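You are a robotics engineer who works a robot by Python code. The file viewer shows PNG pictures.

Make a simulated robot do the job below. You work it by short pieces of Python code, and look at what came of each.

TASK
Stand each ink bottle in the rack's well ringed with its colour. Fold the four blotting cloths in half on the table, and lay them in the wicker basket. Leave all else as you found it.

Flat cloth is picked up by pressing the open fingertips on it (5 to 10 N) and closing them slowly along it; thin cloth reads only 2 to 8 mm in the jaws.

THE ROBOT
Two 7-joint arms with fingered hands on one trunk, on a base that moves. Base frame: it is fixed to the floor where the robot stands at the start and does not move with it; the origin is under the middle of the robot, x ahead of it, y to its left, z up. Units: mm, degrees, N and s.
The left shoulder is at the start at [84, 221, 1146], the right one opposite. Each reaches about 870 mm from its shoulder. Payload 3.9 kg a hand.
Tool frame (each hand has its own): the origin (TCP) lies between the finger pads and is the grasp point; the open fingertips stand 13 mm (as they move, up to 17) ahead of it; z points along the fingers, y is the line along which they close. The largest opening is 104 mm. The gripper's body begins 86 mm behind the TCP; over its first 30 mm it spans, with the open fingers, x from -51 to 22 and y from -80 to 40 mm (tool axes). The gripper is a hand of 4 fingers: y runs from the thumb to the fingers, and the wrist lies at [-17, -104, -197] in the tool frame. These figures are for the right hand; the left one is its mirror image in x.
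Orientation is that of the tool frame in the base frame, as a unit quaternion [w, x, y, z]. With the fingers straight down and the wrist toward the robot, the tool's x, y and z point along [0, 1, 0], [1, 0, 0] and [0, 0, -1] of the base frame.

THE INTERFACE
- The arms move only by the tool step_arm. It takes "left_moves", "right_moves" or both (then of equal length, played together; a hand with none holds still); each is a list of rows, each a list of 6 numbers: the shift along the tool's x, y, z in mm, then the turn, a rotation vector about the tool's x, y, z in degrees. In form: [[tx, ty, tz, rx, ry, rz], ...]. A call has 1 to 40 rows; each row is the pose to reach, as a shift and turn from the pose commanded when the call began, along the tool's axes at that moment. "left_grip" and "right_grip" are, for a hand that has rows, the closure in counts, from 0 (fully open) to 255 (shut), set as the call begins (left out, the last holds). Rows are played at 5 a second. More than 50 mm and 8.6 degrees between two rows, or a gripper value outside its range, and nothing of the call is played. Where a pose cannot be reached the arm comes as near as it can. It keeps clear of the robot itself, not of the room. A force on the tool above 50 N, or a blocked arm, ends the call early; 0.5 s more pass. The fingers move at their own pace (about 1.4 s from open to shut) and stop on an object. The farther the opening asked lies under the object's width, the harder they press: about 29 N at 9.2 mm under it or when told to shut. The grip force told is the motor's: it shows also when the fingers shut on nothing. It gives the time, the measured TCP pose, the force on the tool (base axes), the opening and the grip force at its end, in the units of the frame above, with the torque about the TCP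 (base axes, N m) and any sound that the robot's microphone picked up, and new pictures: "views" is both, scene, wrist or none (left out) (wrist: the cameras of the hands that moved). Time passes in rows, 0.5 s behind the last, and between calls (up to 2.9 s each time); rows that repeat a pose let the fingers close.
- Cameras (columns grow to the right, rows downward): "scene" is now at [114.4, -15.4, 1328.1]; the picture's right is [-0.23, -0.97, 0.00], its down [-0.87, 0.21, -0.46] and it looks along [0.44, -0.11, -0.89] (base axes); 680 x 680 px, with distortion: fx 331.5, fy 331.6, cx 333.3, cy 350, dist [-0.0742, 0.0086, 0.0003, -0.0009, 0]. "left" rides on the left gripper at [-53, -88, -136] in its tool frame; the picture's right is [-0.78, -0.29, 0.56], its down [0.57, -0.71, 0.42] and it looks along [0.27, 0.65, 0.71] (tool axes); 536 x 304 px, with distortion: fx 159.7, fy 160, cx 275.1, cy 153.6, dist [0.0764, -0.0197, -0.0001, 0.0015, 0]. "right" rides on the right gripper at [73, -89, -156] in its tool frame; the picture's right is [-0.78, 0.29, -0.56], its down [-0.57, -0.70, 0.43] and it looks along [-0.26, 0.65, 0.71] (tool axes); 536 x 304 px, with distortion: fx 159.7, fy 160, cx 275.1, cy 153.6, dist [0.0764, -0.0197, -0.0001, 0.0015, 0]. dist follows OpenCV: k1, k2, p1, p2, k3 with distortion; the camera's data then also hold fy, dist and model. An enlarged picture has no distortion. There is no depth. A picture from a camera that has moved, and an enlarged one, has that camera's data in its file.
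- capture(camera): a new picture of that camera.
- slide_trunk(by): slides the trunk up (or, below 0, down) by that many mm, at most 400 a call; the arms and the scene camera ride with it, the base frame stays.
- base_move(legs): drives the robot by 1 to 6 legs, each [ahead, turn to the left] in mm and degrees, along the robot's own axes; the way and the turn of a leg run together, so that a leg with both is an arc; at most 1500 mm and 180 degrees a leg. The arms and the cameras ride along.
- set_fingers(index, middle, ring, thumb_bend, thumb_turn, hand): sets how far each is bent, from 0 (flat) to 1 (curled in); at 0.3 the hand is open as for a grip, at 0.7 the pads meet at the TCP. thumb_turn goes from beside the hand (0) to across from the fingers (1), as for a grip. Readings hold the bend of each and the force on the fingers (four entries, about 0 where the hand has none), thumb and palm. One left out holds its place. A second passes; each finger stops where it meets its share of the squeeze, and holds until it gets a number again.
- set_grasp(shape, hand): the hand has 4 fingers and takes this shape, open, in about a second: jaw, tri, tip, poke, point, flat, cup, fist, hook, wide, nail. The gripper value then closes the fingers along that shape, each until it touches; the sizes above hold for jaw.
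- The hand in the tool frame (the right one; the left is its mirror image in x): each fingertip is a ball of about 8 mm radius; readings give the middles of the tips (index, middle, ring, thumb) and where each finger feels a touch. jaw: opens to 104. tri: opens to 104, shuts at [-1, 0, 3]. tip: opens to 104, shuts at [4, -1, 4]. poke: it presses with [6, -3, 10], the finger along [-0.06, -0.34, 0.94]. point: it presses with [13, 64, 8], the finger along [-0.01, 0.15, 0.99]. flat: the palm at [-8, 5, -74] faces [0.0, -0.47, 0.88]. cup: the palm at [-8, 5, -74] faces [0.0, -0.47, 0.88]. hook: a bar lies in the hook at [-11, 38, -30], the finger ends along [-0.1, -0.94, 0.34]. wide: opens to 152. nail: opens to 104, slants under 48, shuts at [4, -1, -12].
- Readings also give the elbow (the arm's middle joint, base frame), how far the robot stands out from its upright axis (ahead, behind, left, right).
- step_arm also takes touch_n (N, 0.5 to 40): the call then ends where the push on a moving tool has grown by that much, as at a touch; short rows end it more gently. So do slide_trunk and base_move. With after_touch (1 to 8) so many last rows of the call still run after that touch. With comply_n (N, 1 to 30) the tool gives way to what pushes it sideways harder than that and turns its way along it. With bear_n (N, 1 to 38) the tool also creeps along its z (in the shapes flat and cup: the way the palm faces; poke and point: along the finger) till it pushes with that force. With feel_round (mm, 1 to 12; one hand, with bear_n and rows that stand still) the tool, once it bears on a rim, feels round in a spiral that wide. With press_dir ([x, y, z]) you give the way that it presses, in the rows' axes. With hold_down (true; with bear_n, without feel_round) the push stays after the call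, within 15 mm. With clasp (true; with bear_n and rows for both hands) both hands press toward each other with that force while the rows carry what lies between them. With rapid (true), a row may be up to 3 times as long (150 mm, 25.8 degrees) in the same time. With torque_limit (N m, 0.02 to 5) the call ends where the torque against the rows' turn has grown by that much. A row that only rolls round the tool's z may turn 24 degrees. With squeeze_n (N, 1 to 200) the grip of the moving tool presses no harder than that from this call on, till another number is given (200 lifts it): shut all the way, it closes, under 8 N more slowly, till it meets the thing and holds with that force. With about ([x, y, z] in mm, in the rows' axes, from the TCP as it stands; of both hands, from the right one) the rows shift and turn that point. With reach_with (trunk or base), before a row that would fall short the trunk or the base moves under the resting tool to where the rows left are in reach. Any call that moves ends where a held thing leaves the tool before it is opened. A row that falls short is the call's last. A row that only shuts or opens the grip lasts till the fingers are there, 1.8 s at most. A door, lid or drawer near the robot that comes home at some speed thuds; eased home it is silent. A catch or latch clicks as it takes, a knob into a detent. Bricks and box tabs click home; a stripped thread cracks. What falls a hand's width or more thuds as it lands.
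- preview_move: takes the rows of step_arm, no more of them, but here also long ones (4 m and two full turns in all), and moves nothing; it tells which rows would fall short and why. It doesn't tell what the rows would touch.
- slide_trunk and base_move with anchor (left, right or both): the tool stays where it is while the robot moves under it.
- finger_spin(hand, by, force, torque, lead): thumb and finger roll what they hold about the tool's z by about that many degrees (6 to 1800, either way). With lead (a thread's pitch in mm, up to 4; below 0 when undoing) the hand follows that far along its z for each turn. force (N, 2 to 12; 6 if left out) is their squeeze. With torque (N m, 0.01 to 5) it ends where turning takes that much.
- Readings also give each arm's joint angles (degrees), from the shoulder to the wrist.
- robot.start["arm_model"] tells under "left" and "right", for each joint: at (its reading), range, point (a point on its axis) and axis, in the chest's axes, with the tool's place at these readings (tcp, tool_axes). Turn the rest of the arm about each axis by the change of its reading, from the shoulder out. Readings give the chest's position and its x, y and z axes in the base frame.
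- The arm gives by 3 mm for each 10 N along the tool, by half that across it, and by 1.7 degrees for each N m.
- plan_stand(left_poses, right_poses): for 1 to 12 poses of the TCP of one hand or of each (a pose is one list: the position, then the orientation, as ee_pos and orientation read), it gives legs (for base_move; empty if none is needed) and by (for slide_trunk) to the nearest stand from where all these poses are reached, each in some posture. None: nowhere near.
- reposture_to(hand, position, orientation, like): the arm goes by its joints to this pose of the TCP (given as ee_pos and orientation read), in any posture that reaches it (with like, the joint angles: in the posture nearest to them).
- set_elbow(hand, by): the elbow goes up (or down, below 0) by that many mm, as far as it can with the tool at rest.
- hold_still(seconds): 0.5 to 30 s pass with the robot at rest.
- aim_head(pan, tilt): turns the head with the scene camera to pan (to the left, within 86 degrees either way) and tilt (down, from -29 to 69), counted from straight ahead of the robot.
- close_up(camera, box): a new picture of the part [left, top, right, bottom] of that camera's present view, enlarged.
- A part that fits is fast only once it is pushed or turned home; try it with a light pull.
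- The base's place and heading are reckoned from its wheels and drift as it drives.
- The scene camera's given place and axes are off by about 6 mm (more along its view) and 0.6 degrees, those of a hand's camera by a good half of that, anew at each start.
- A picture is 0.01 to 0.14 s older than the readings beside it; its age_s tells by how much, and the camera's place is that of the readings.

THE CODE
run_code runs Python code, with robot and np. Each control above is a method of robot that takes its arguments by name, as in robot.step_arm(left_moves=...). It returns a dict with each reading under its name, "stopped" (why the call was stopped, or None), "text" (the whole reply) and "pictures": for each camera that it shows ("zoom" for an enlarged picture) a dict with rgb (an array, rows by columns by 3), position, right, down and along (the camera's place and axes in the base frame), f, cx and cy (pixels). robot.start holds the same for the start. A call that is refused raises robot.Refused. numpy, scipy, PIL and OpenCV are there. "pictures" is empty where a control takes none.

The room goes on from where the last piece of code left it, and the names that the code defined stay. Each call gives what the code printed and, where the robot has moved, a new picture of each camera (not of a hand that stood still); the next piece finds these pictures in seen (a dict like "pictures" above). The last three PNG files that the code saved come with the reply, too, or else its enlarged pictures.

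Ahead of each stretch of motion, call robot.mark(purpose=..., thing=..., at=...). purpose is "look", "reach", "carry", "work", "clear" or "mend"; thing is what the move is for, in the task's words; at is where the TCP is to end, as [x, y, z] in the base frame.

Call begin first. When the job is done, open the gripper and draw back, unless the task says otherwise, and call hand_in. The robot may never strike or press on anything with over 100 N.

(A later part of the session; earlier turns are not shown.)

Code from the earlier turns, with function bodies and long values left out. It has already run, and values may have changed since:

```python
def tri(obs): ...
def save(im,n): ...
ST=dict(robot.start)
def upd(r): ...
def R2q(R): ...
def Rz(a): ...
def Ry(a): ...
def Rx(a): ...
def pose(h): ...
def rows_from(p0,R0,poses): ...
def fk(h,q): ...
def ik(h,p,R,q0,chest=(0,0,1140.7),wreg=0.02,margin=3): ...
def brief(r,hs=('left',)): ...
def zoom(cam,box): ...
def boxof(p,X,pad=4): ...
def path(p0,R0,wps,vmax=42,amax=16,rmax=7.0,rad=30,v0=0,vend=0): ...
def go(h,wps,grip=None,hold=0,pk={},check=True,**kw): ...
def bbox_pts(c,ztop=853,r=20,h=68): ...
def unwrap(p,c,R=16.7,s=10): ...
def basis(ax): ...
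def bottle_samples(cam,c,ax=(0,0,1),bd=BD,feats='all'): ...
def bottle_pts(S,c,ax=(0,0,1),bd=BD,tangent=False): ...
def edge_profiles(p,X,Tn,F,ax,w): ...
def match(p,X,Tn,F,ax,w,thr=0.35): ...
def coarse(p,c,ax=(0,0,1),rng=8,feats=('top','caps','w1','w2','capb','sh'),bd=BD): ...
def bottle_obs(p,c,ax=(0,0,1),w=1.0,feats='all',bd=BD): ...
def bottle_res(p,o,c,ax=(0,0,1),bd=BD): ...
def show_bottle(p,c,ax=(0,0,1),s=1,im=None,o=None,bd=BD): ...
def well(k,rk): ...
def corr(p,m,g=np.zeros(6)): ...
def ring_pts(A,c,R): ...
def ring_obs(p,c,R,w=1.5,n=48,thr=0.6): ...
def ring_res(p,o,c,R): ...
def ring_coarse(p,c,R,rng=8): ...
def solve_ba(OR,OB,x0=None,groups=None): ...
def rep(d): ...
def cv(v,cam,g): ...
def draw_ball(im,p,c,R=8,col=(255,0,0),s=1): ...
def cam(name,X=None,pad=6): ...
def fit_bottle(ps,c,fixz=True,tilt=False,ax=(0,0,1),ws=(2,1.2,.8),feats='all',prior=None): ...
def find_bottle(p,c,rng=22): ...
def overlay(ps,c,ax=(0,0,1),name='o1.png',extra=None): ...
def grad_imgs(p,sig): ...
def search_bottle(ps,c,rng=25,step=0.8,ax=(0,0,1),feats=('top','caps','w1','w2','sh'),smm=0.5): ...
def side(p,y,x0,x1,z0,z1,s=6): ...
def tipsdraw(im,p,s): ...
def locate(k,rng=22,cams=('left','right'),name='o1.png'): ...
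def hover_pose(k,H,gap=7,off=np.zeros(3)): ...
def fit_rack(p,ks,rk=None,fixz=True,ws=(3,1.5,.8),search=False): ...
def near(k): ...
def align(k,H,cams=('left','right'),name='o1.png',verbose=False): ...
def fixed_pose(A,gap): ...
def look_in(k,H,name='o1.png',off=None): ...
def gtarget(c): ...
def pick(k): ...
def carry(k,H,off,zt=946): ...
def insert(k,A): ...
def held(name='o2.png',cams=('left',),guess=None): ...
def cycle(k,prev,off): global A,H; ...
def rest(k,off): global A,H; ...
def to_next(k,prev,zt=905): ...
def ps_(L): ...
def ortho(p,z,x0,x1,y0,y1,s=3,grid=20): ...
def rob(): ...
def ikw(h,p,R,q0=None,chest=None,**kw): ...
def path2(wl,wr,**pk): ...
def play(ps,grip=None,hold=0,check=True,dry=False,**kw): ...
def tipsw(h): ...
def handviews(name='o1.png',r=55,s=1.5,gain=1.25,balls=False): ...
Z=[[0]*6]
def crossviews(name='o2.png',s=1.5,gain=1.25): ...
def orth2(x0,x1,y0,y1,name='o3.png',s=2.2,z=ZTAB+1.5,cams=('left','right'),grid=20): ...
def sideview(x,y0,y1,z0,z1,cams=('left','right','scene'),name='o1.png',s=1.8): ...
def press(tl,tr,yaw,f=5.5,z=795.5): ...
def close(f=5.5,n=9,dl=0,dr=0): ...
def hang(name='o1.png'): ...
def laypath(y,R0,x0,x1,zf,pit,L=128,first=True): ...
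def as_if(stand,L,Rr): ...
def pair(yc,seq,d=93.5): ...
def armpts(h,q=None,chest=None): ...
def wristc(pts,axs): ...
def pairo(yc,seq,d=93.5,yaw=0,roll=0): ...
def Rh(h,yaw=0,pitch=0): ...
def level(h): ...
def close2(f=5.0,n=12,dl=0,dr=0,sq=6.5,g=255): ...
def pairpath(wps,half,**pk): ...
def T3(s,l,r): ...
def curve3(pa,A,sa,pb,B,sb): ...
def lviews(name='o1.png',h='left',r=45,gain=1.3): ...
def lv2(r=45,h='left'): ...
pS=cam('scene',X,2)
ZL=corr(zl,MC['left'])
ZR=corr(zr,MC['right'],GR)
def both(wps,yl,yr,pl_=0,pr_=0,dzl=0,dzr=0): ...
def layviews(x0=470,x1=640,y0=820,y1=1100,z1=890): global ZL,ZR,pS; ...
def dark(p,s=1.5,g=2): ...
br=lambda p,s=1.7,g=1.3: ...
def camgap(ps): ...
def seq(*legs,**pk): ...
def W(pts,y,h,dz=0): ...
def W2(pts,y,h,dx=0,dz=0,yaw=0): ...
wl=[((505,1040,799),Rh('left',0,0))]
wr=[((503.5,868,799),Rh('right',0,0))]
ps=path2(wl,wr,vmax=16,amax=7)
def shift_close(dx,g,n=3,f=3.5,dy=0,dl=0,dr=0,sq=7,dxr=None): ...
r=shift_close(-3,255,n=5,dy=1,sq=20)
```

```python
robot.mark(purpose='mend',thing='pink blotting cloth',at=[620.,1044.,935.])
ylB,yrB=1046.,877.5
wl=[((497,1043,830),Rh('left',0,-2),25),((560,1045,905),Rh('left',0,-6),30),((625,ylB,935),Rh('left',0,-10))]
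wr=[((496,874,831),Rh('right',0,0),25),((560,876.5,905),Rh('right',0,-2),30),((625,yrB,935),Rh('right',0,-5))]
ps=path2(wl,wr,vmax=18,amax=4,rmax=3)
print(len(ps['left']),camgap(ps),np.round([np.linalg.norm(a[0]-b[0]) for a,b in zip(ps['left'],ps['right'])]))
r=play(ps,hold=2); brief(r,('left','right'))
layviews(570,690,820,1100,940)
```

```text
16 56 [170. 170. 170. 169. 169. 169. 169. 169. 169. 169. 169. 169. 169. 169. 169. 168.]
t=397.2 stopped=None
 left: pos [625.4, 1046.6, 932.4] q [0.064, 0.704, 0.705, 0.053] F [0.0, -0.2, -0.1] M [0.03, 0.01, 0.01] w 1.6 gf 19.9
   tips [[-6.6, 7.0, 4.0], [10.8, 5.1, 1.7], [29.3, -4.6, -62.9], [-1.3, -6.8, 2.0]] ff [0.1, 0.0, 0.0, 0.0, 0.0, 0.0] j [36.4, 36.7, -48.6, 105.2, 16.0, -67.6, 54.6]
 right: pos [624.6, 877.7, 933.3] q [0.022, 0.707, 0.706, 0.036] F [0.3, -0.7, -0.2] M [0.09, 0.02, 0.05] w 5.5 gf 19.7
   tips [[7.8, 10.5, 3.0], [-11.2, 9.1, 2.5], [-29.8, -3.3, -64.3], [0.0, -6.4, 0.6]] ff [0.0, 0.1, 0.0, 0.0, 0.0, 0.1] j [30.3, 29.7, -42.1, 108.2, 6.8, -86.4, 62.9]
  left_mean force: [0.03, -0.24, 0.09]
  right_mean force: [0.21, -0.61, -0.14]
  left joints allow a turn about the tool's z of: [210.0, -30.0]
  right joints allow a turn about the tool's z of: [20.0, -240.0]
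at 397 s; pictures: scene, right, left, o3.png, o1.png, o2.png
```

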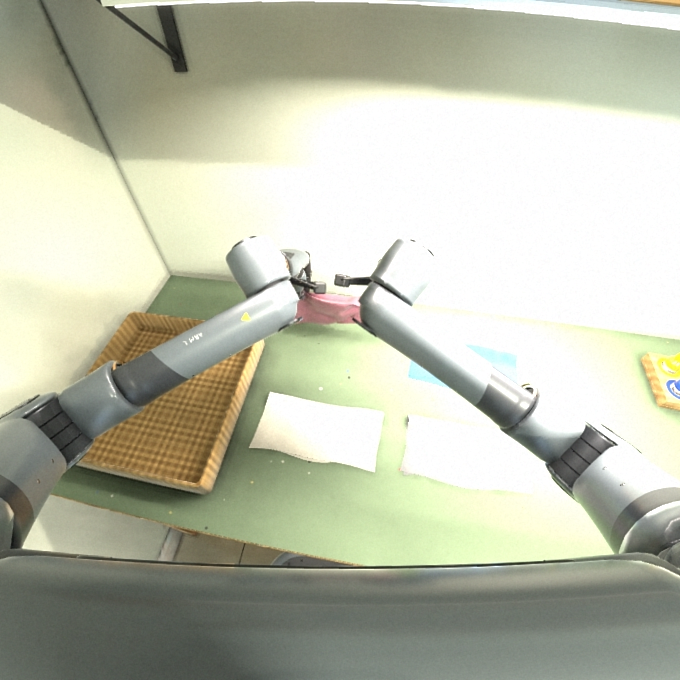

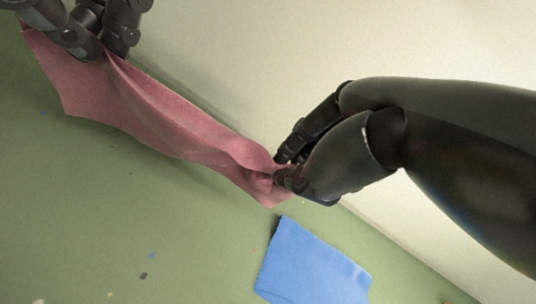

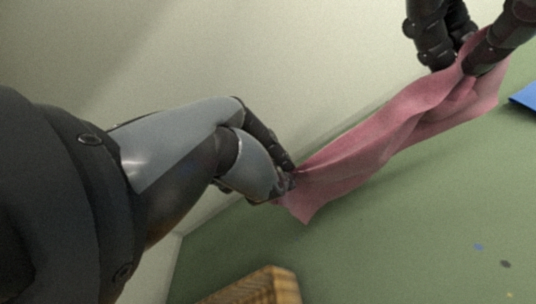

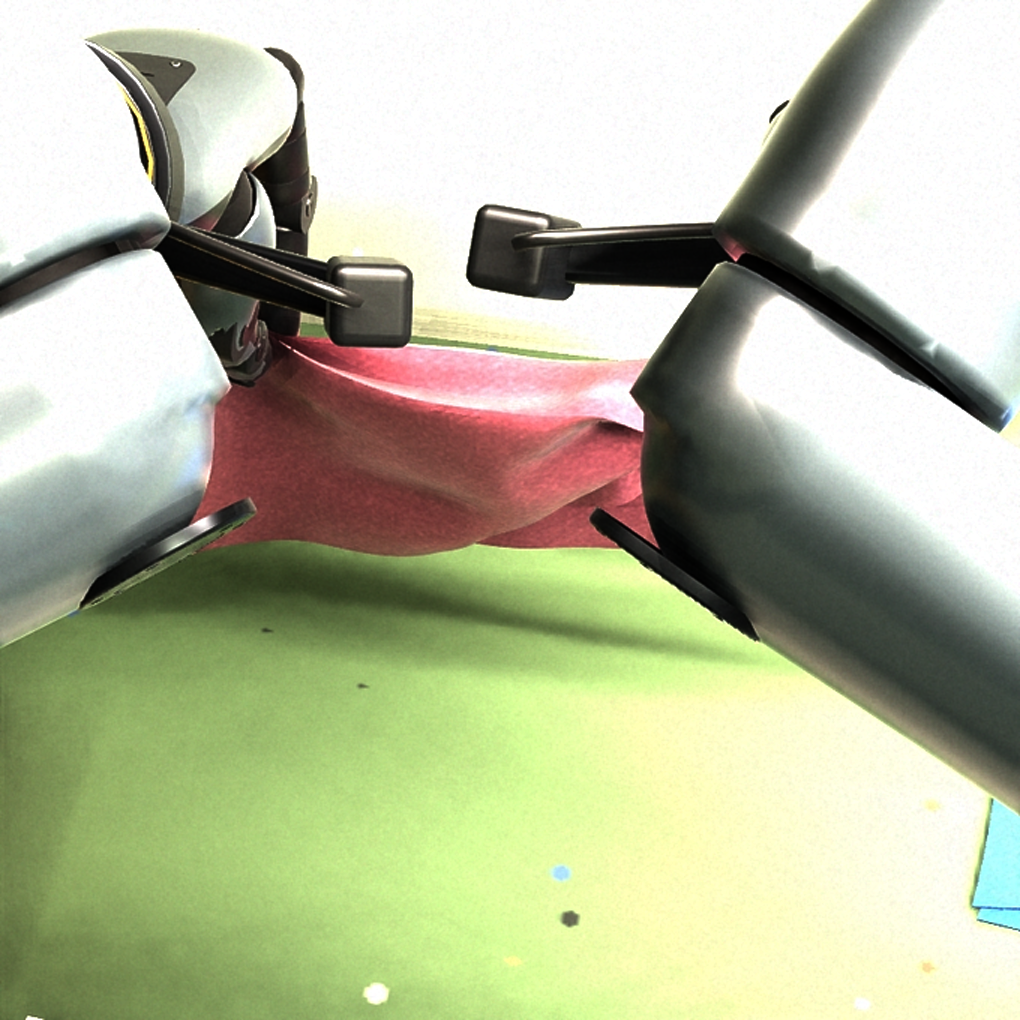

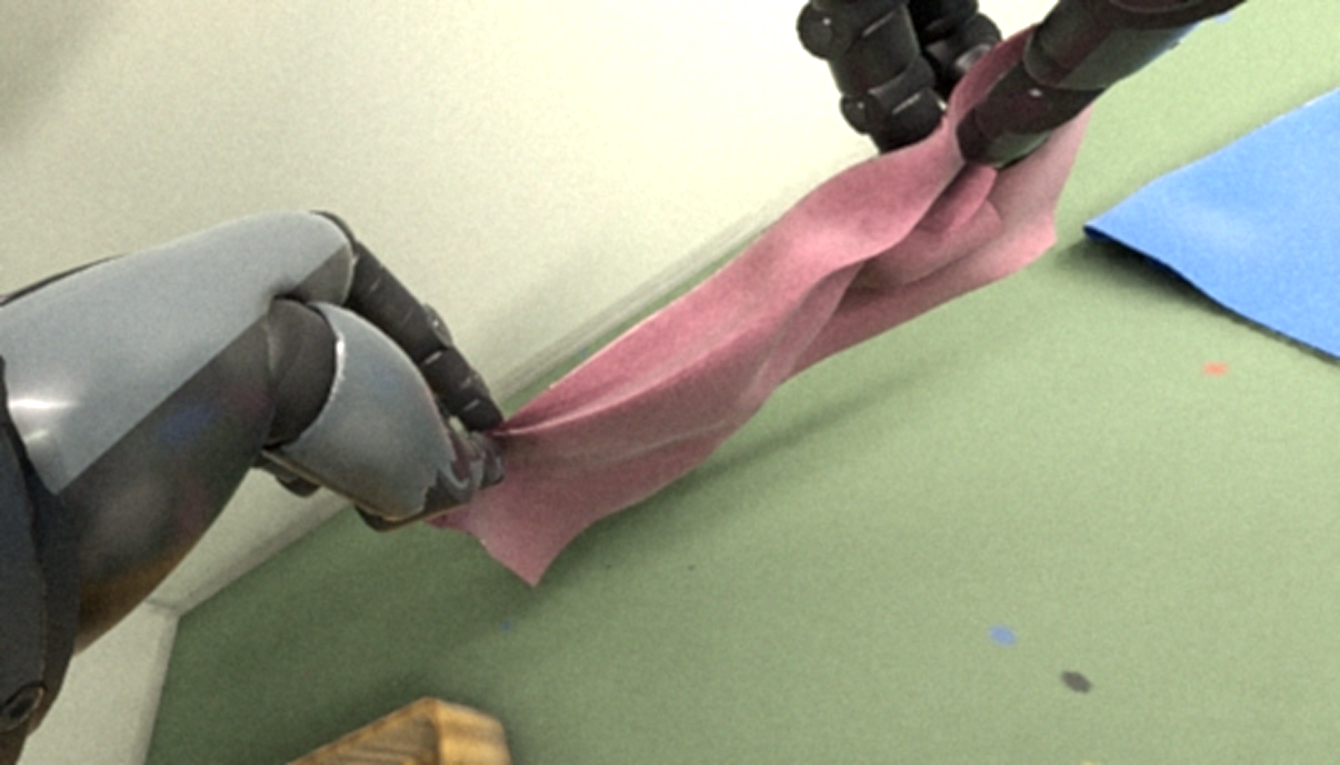

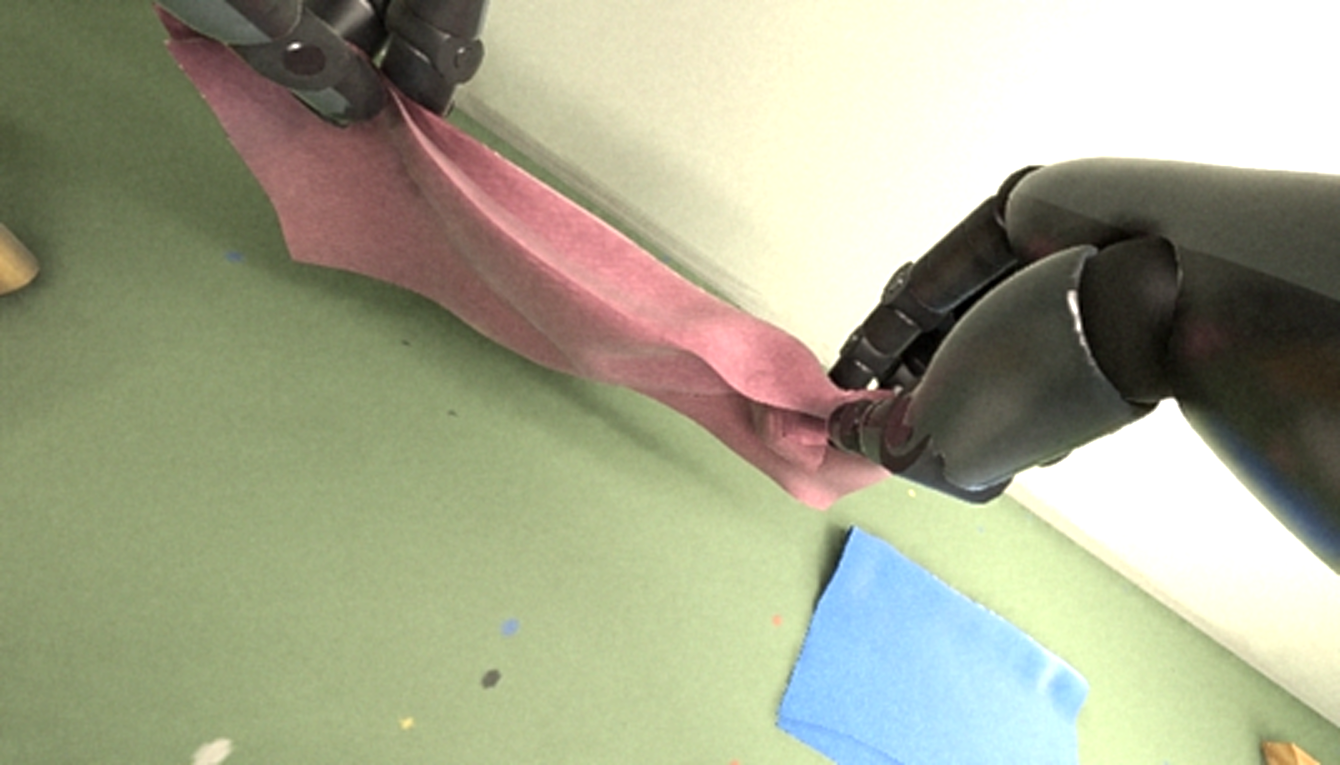

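```python
XR=np.array([(x,y,z) for x in (600,660) for y in (830,950) for z in (830,940)],float)
lR=cam('left',XR,0); rR=cam('right',XR,0); sR=cam('scene',XR,0)
save(br(lR,2.4,1.35),'o1.png'); save(br(rR,2.4,1.3),'o2.png'); save(dark(sR,1.3,1.3),'o3.png')
print('NL',tri([(ZL,535/2.5,586/2.5),(ZR,294/2.5,260/2.5)]))
print('R corner',tri([(ZL,1055/2.5,243/2.5),(ZR,823/2.5,509/2.5)]))
print('bunch',tri([(ZL,1000/2.5,228/2.5),(ZR,817/2.5,470/2.5)]))
nS=[(205,550),(290,541),(400,556),(475,544),(540,549),(615,548)]
nL=[(535,586),(585,528),(690,470),(780,385),(860,340),(960,295),(1055,243)]
curve3(pS,nS,1.5,ZL,nL,2.5)
```

```text
NL (array([ 623.63, 1082.73,  819.22]), [0.2, 0.2])
R corner (array([639.91, 829.69, 835.46]), [0.4, 0.4])
bunch (array([637.28, 855.71, 868.09]), [1.1, 1.1])
(205, 550) [ 631.8 1070.3  820.7] [0.0, 0.0]
(290, 541) [ 634.5 1040.3  828.2] [0.0, 0.0]
(400, 556) [ 632.7 1001.5  829.9] [0.0, 0.0]
(475, 544) [626.9 974.7 847.9] [0.0, 0.0]
(540, 549) [640.4 954.5 833.8] [0.0, 0.0]
(615, 548) [649.8 929.9 828.3] [0.0, 0.0]
at 397 s; pictures: o1.png, o2.png, o3.png
```

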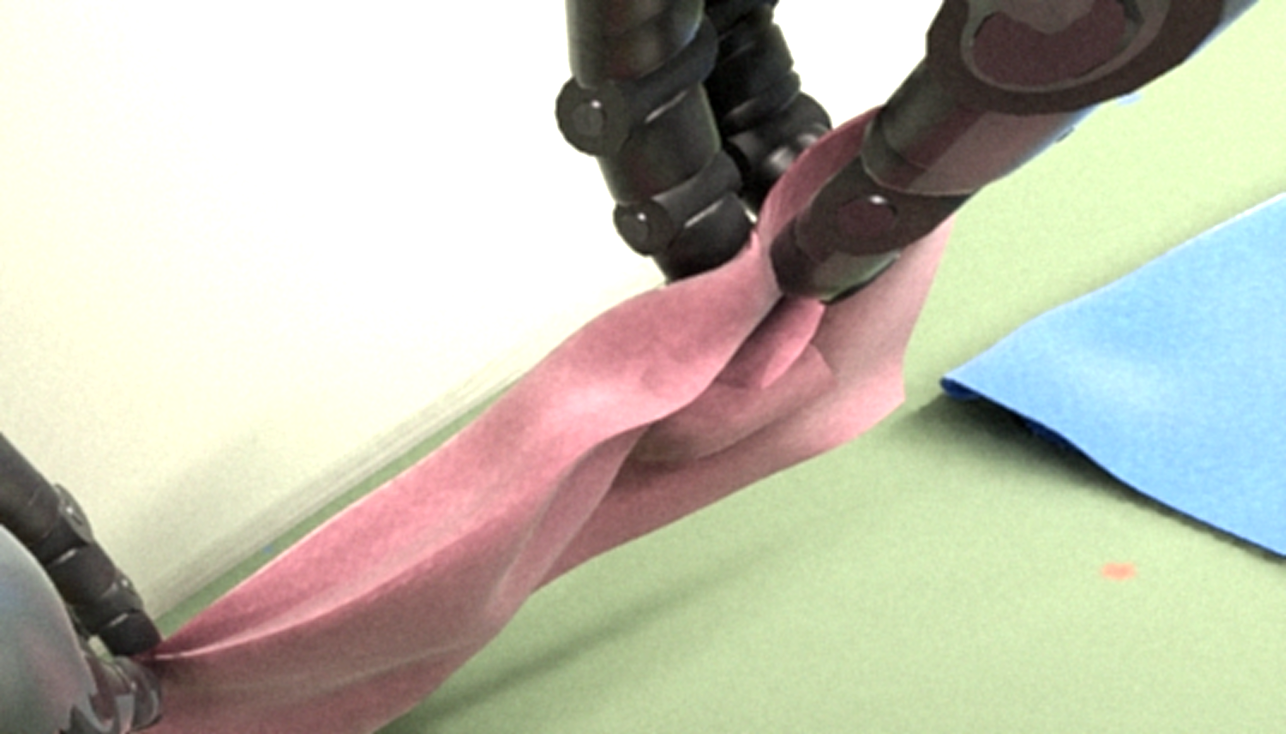

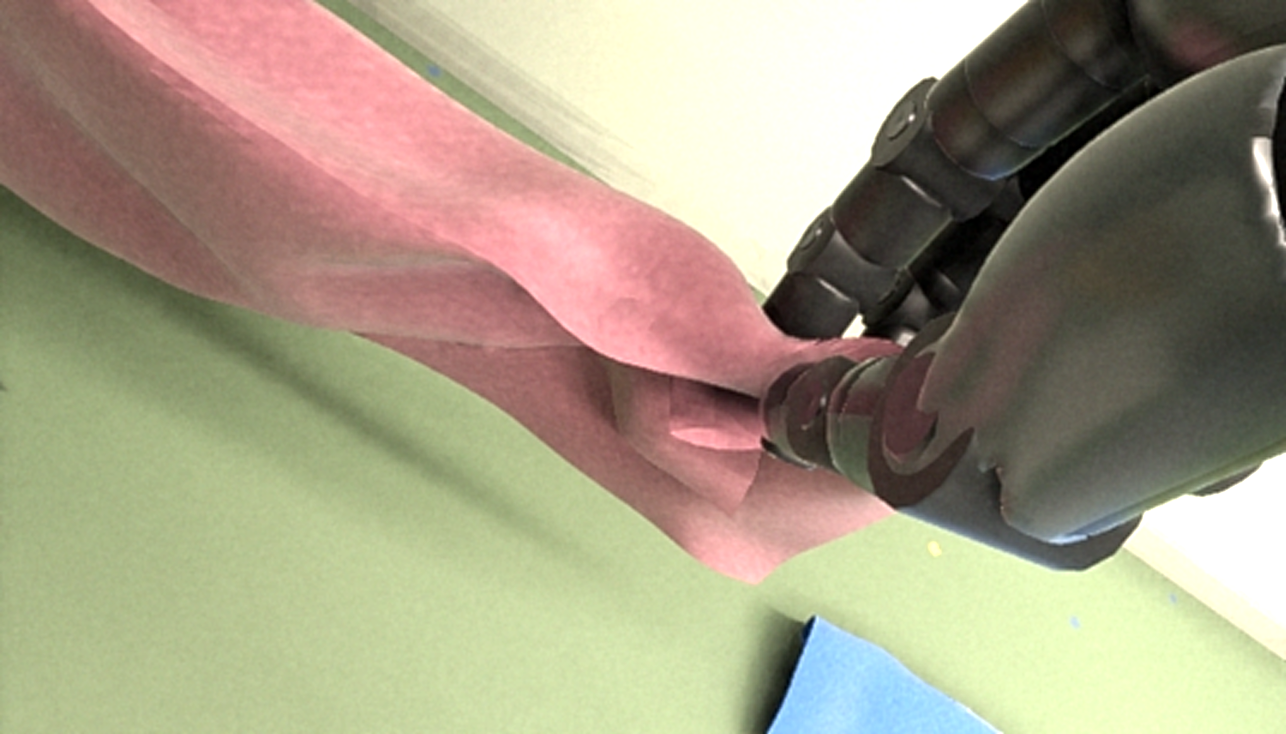

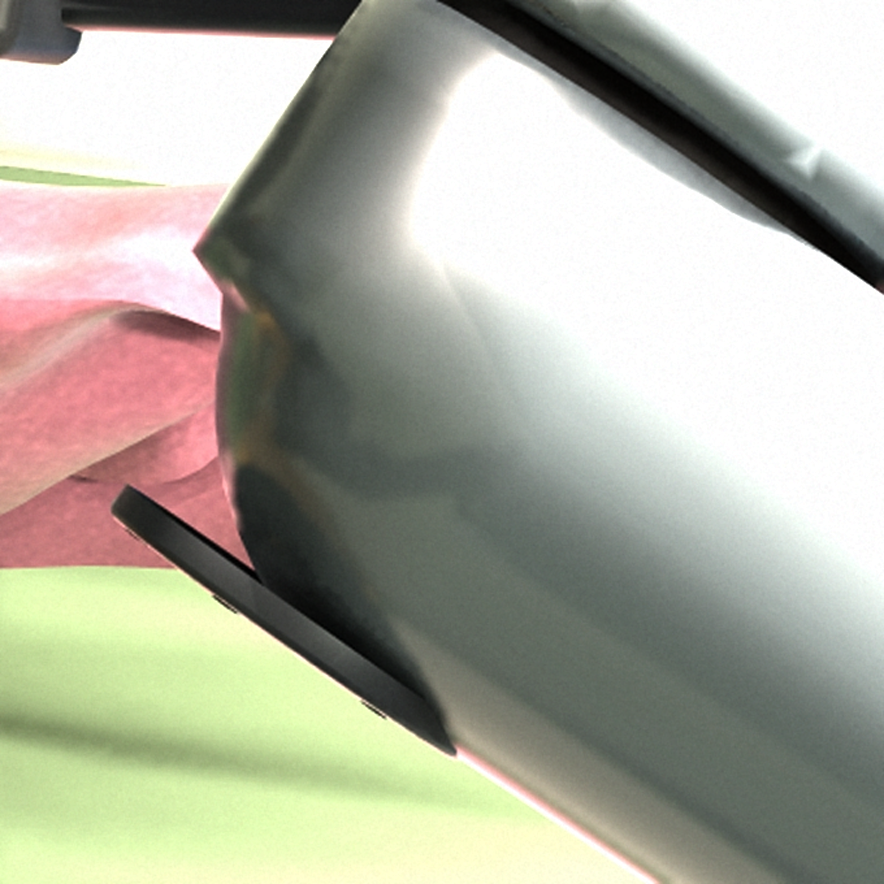

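```python
robot.mark(purpose='mend',thing='pink blotting cloth',at=[545.,1046.,806.])
def W3(pts,y,h,dz=0,dp=0): return [((p[0],y,p[1]+dz),Rh(h,0,p[2]+dp))+tuple(p[3:]) for p in pts]
B=[(668,905,-14,12),(632,888,-18,20),(590,862,-22,20),(555,822,-25,15),(543,806,-26)]
A=[(668,905,-14)]
ps=seq((W3(A,ylB,'left'),W3(A,yrB,'right',-8,6)),(W3(B[1:],ylB,'left'),W3([(632,880,-18,20),(590,856,-22,20),(555,821,-25,15),(543,806,-26)],yrB,'right',0,6)),vmax=14,amax=5,rmax=3)
print(len(ps['left']),camgap(ps))
r=play(ps)
robot.mark(purpose='mend',thing='pink blotting cloth',at=[620.,1046.,860.])
pl,Rl=pose('left'); pr,Rr=pose('right')
wl=[(pl+[-8,0,3],Rl,4),(pl+[-10,0,26],Rl,14),((620,1046,862),Rh('left',0,0))]
wr=[(pr+[-8,0,3],Rr,4),(pr+[-10,0,30],Rr,14),((620,868,862),Rh('right',0,3))]
ps=path2(wl,wr,vmax=20,amax=6,rmax=5)
ps={h:[pose(h)]*1+v for h,v in ps.items()}
r=play(ps,grip=172); brief(r,('left','right'))
orth2(480,720,790,1130,'o1.png',s=2.6)
orth2(480,720,790,1130,'o2.png',s=2.6,cams=('scene',))
```

```text
22 56
t=405.7 stopped=None
 left: pos [619.9, 1044.7, 862.9] q [0.006, 0.709, 0.705, -0.011] F [-0.3, -0.2, 0.1] M [0.02, -0.02, 0.01] w 32.1 gf 0.1
   tips [[-8.1, 25.6, 4.0], [11.6, 24.9, 3.8], [29.6, -6.8, -53.8], [-0.3, -26.0, 2.3]] ff [0.0, 0.1, 0.1, 0.0, 0.1, 0.0] j [37.2, 33.0, -51.1, 95.6, 22.7, -66.6, 50.9]
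 right: pos [620.3, 868.3, 862.3] q [-0.028, 0.707, 0.707, -0.012] F [0.3, -0.7, 0.1] M [0.08, 0.04, 0.04] w 34.2 gf 0.0
   tips [[8.7, 24.5, 3.7], [-11.3, 23.9, 4.8], [-30.6, -6.5, -54.4], [0.7, -24.4, 2.3]] ff [0.1, 0.0, 0.0, 0.0, 0.0, 0.1] j [27.9, 28.8, -42.7, 100.7, 11.7, -81.5, 61.4]
  left joints allow a turn about the tool's z of: [110.0, -30.0]
  right joints allow a turn about the tool's z of: [30.0, -160.0]
at 406 s; pictures: scene, right, left, o1.png, o2.png
```

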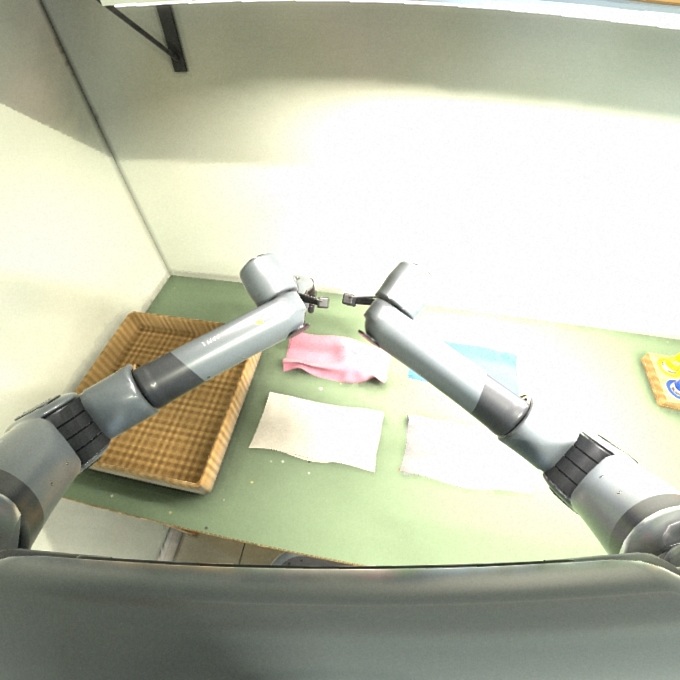

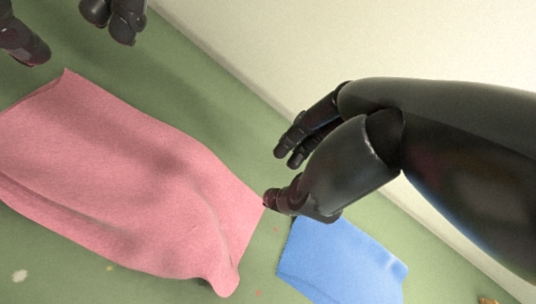

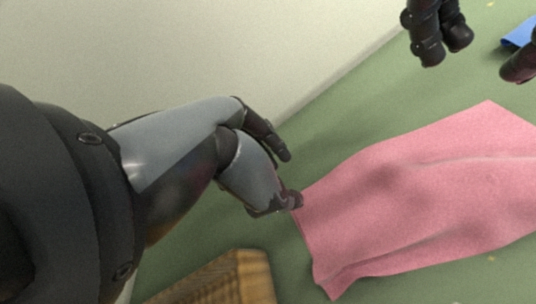

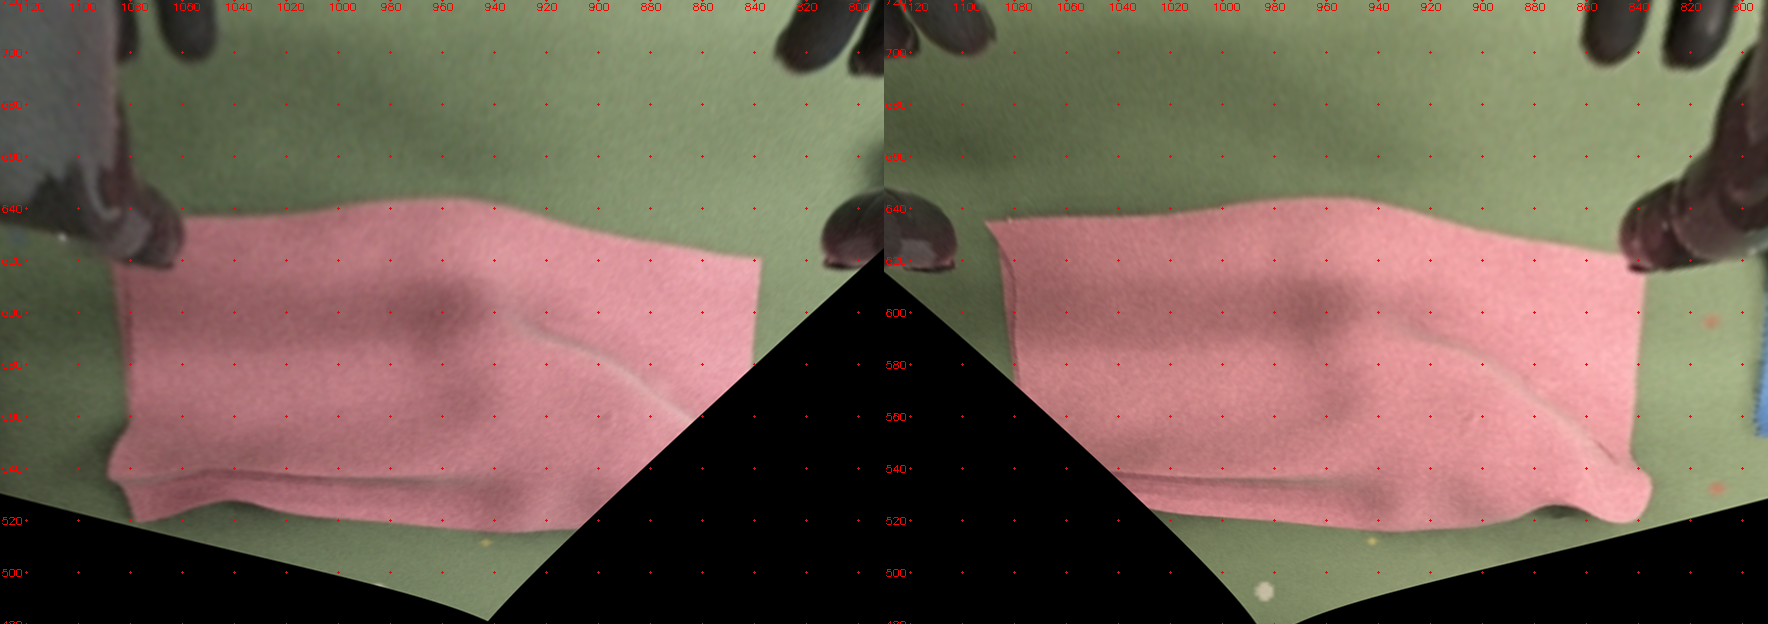

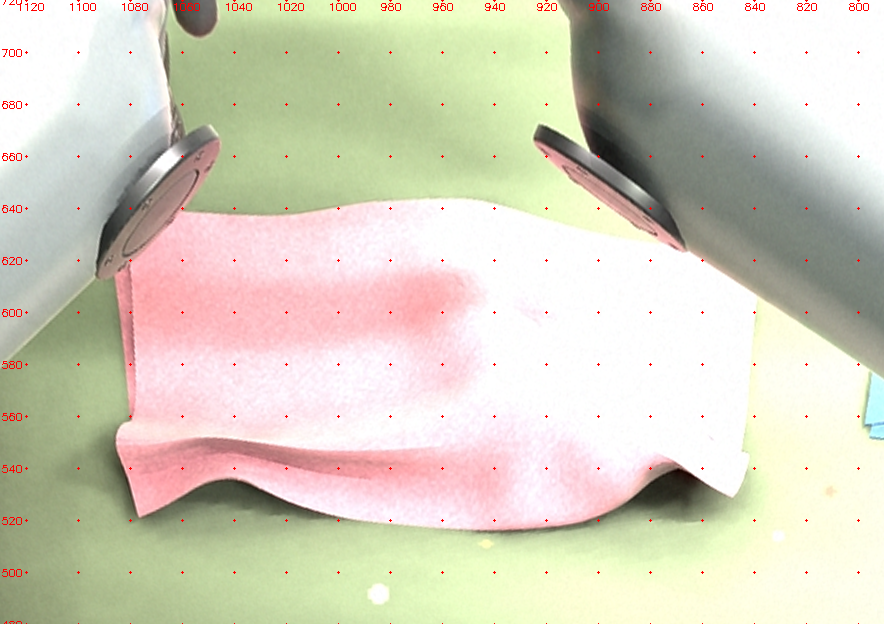

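```python
robot.mark(purpose='mend',thing='pink blotting cloth',at=[631.,1052.,792.])
wl=[((631,1052,810),Rh('left',0,2.5),10),((631,1052,795.5),Rh('left',0,2.5))]
wr=[((620,868,810),Rh('right',-3,0.3),10),((620,868,795.5),Rh('right',-3,0.3))]
ps=path2(wl,wr,vmax=18,amax=7); print(camgap(ps))
play(ps)
r=upd(robot.step_arm(left_moves=Z*5,right_moves=Z*5,bear_n=3.5)); brief(r,('left','right')); print(level('left'),level('right'))
crossviews('o2.png',gain=1.15); orth2(500,700,800,1120,'o1.png',s=2.8)
```

```text
63
t=408.6 stopped=None
 left: pos [631.4, 1053.0, 791.7] q [-0.007, 0.706, 0.708, -0.019] F [0.3, 0.3, 3.0] M [0.08, -0.06, 0.02] w 32.2 gf 0.0
   tips [[-8.1, 25.6, 4.0], [10.8, 23.9, 4.5], [29.6, -6.8, -53.8], [-0.3, -26.0, 2.3]] ff [0.2, 2.3, 0.0, 0.1, 0.1, 0.1] j [37.2, 28.8, -55.1, 82.3, 21.5, -57.4, 50.5]
 right: pos [619.8, 867.8, 792.2] q [-0.014, 0.726, 0.688, 0.007] F [0.8, -0.9, 3.2] M [0.06, -0.02, 0.05] w 34.5 gf 0.1
   tips [[8.7, 24.5, 3.7], [-11.0, 24.7, 4.5], [-30.6, -6.5, -54.4], [0.7, -24.4, 2.3]] ff [0.0, 2.3, 0.0, 0.0, 0.1, 0.0] j [23.9, 26.0, -46.7, 91.9, 2.6, -71.6, 67.8]
  left_mean force: [0.12, 0.06, 0.9]
  left_touch: [None, [15.9, 21.7, 12.1], None, None]
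  right_mean force: [0.72, -0.61, 1.29]
  right_touch: [None, [-16.1, 22.4, 13.3], None, None]
  left joints allow a turn about the tool's z of: [90.0, -30.0]
  right joints allow a turn about the tool's z of: [40.0, -140.0]
18.8 3.2
at 409 s; pictures: scene, right, left, o2.png, o1.png
```

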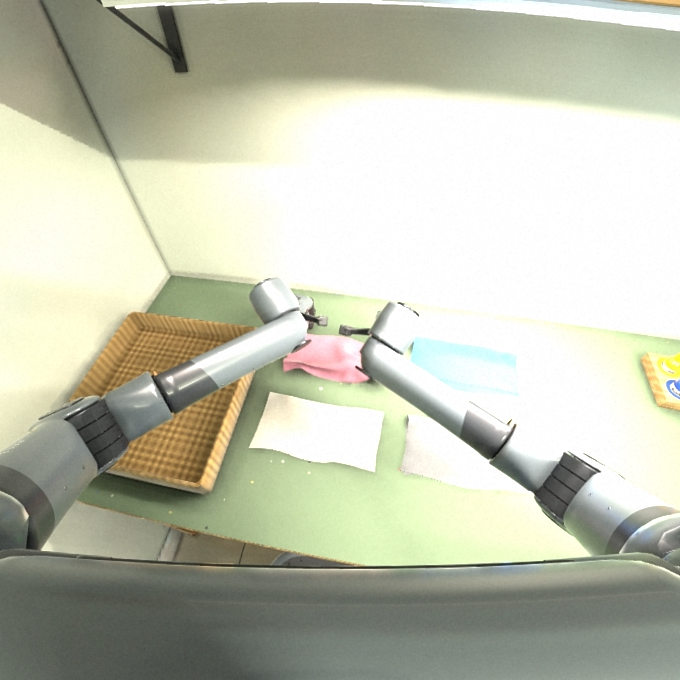

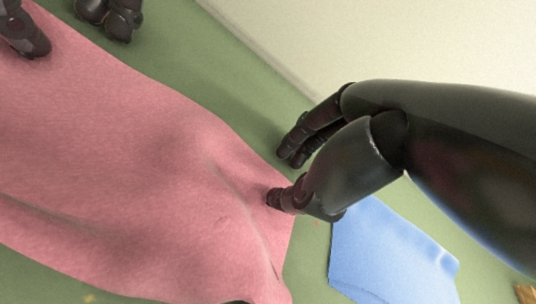

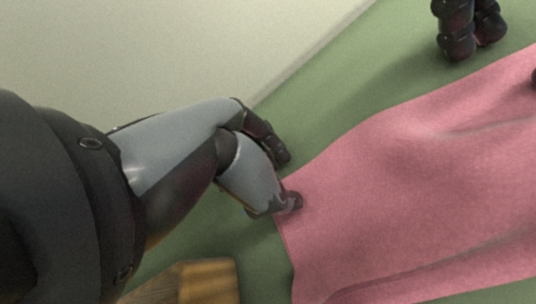

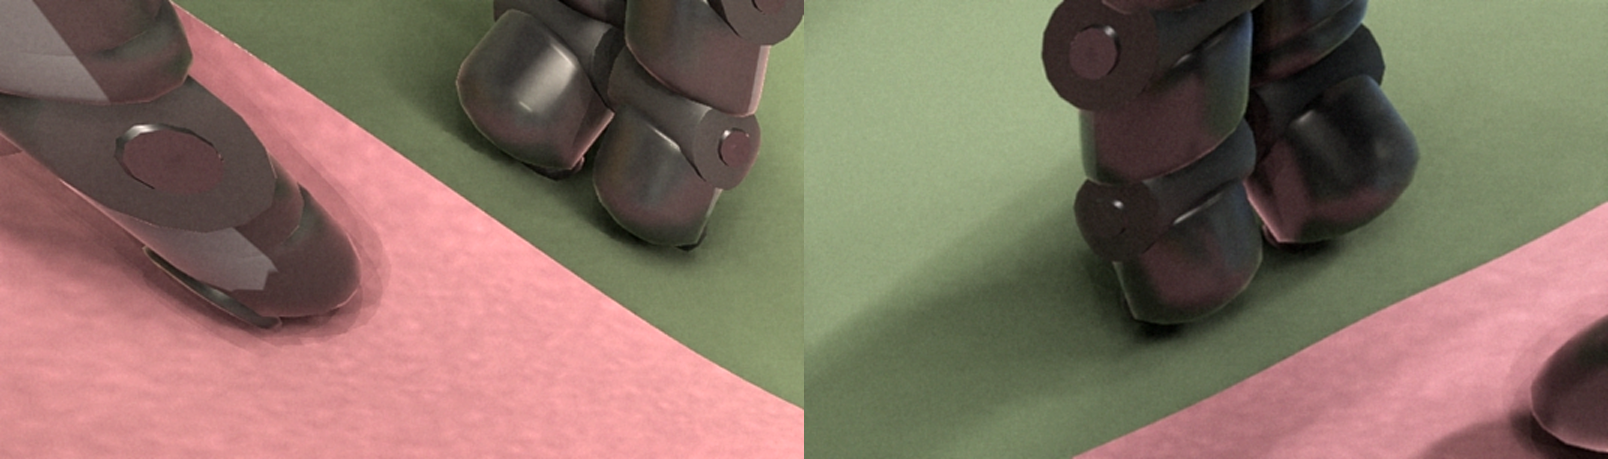

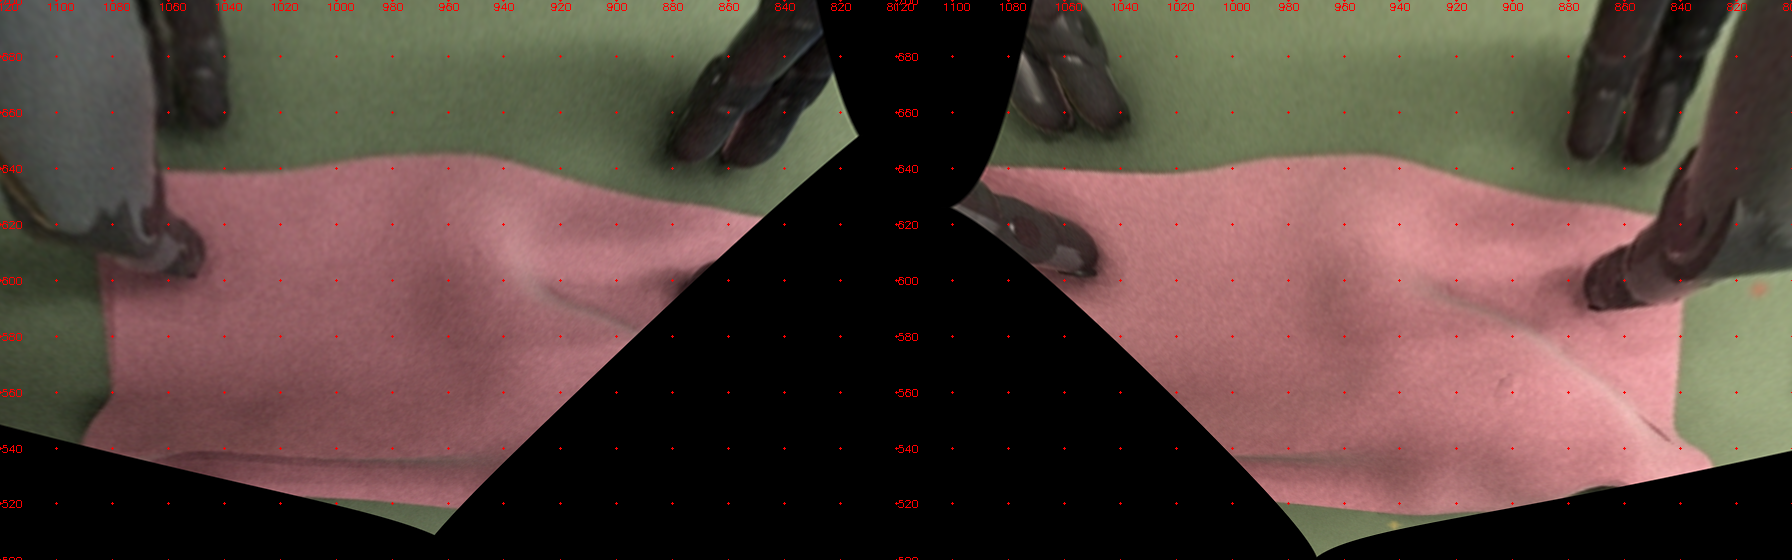

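```python
r=shift_close(8,205,n=4,f=3.5); brief(r,('left','right')); print(level('left'),level('right'))
crossviews('o2.png',gain=1.15); orth2(500,700,800,1120,'o1.png',s=2.8)
```

```text
t=410.2 stopped=stopped in row 4 (left hand): the held thing left the tool; the commanded pose is now the measured one
 left: pos [638.8, 1052.3, 791.7] q [-0.007, 0.706, 0.708, -0.02] F [-0.8, 0.2, 2.6] M [0.01, -0.01, -0.01] w 20.4 gf 0.0
   tips [[-7.9, 17.0, 4.4], [11.7, 17.3, 4.3], [29.6, -6.8, -53.8], [-0.4, -17.4, 1.6]] ff [1.8, 0.8, 0.1, 0.0, 0.0, 0.0] j [38.3, 27.9, -55.1, 80.1, 22.2, -56.9, 49.8]
 right: pos [626.8, 868.3, 792.2] q [-0.015, 0.726, 0.687, 0.006] F [0.0, -0.3, 2.3] M [0.04, 0.03, 0.01] w 18.9 gf 0.0
   tips [[7.5, 17.6, 4.2], [-11.3, 16.4, 4.0], [-30.6, -6.5, -54.4], [0.5, -18.5, 3.1]] ff [0.1, 1.3, 0.0, 0.0, 0.1, 0.0] j [24.9, 25.6, -46.4, 90.3, 3.3, -71.0, 67.4]
  left_touch: [[-10.1, 18.0, 13.4], [16.3, 14.7, 12.0], None, None]
  right_touch: [None, [-16.1, 14.8, 11.7], None, None]
  left joints allow a turn about the tool's z of: [80.0, -30.0]
  right joints allow a turn about the tool's z of: [40.0, -140.0]
  stopped in row 4 (left hand): the held thing left the tool; the commanded pose is now the measured one
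7.5 -13.0
at 410 s; pictures: scene, right, left, o2.png, o1.png
```

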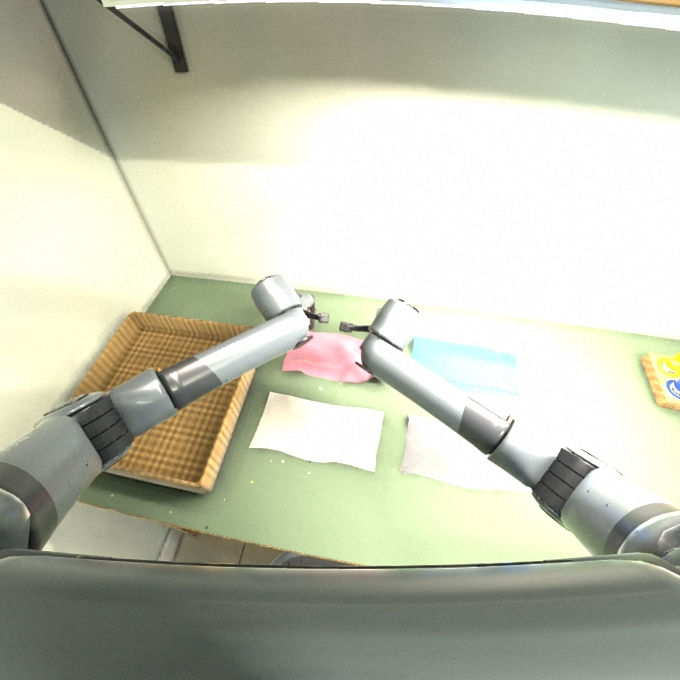

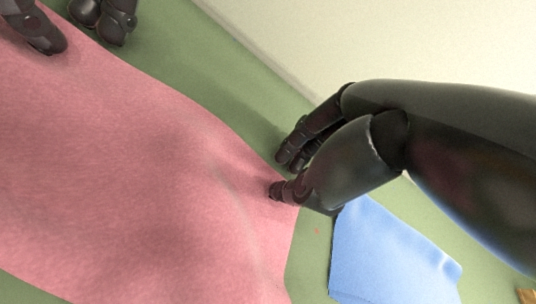

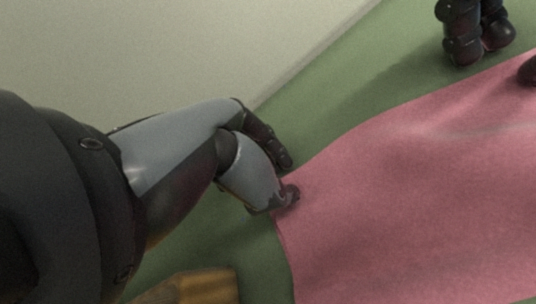

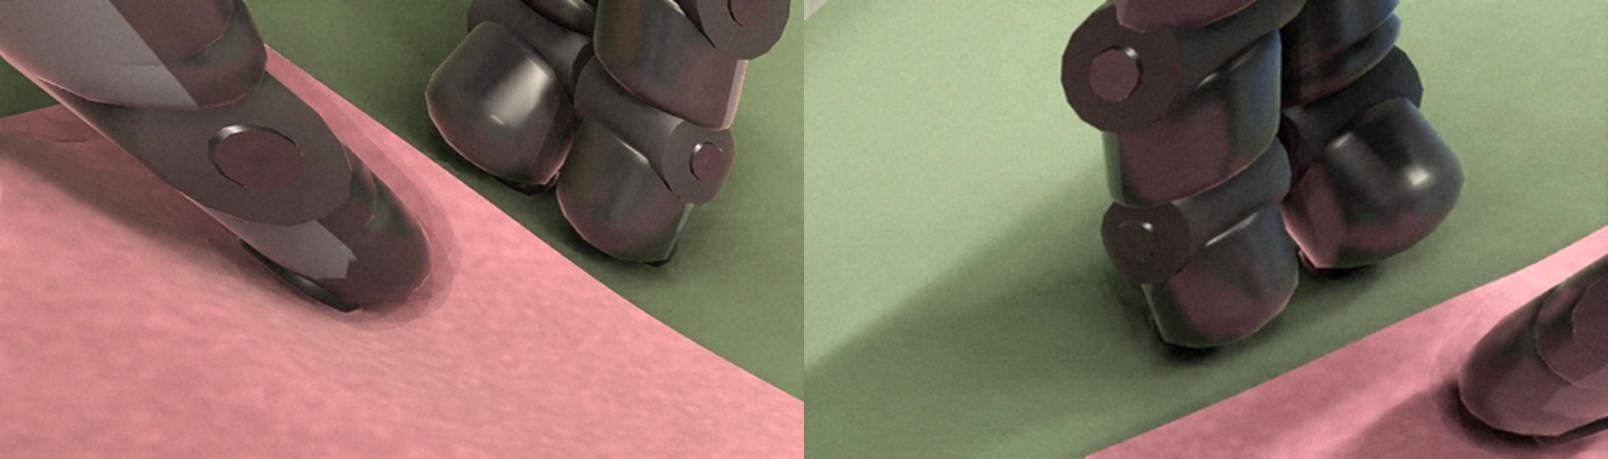

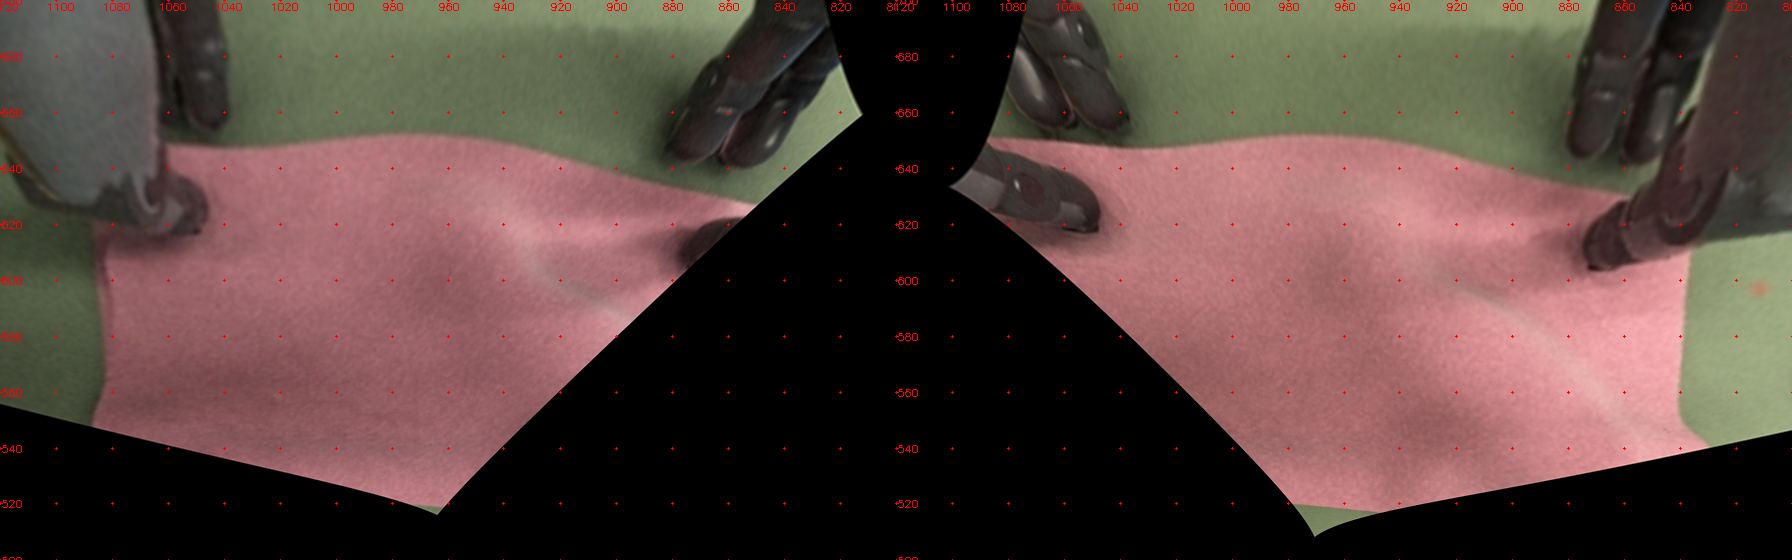

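```python
orth2(500,700,800,1120,'o1.png',s=2.8,cams=('scene',))
XL=np.array([(x,y,z) for x in (605,670) for y in (1030,1095) for z in (779,800)],float)
XR=np.array([(x,y,z) for x in (595,660) for y in (830,895) for z in (779,800)],float)
rL=cam('right',XL,0); lR=cam('left',XR,0); lL=cam('left',XL,0); rR=cam('right',XR,0)
save(np.vstack([np.hstack([br(rL,g=1.3),br(lR,g=1.2)]),np.hstack([br(lL,g=1.3),br(rR,g=1.2)])]),'o2.png')
```

```text
at 410 s; pictures: o1.png, o2.png
```

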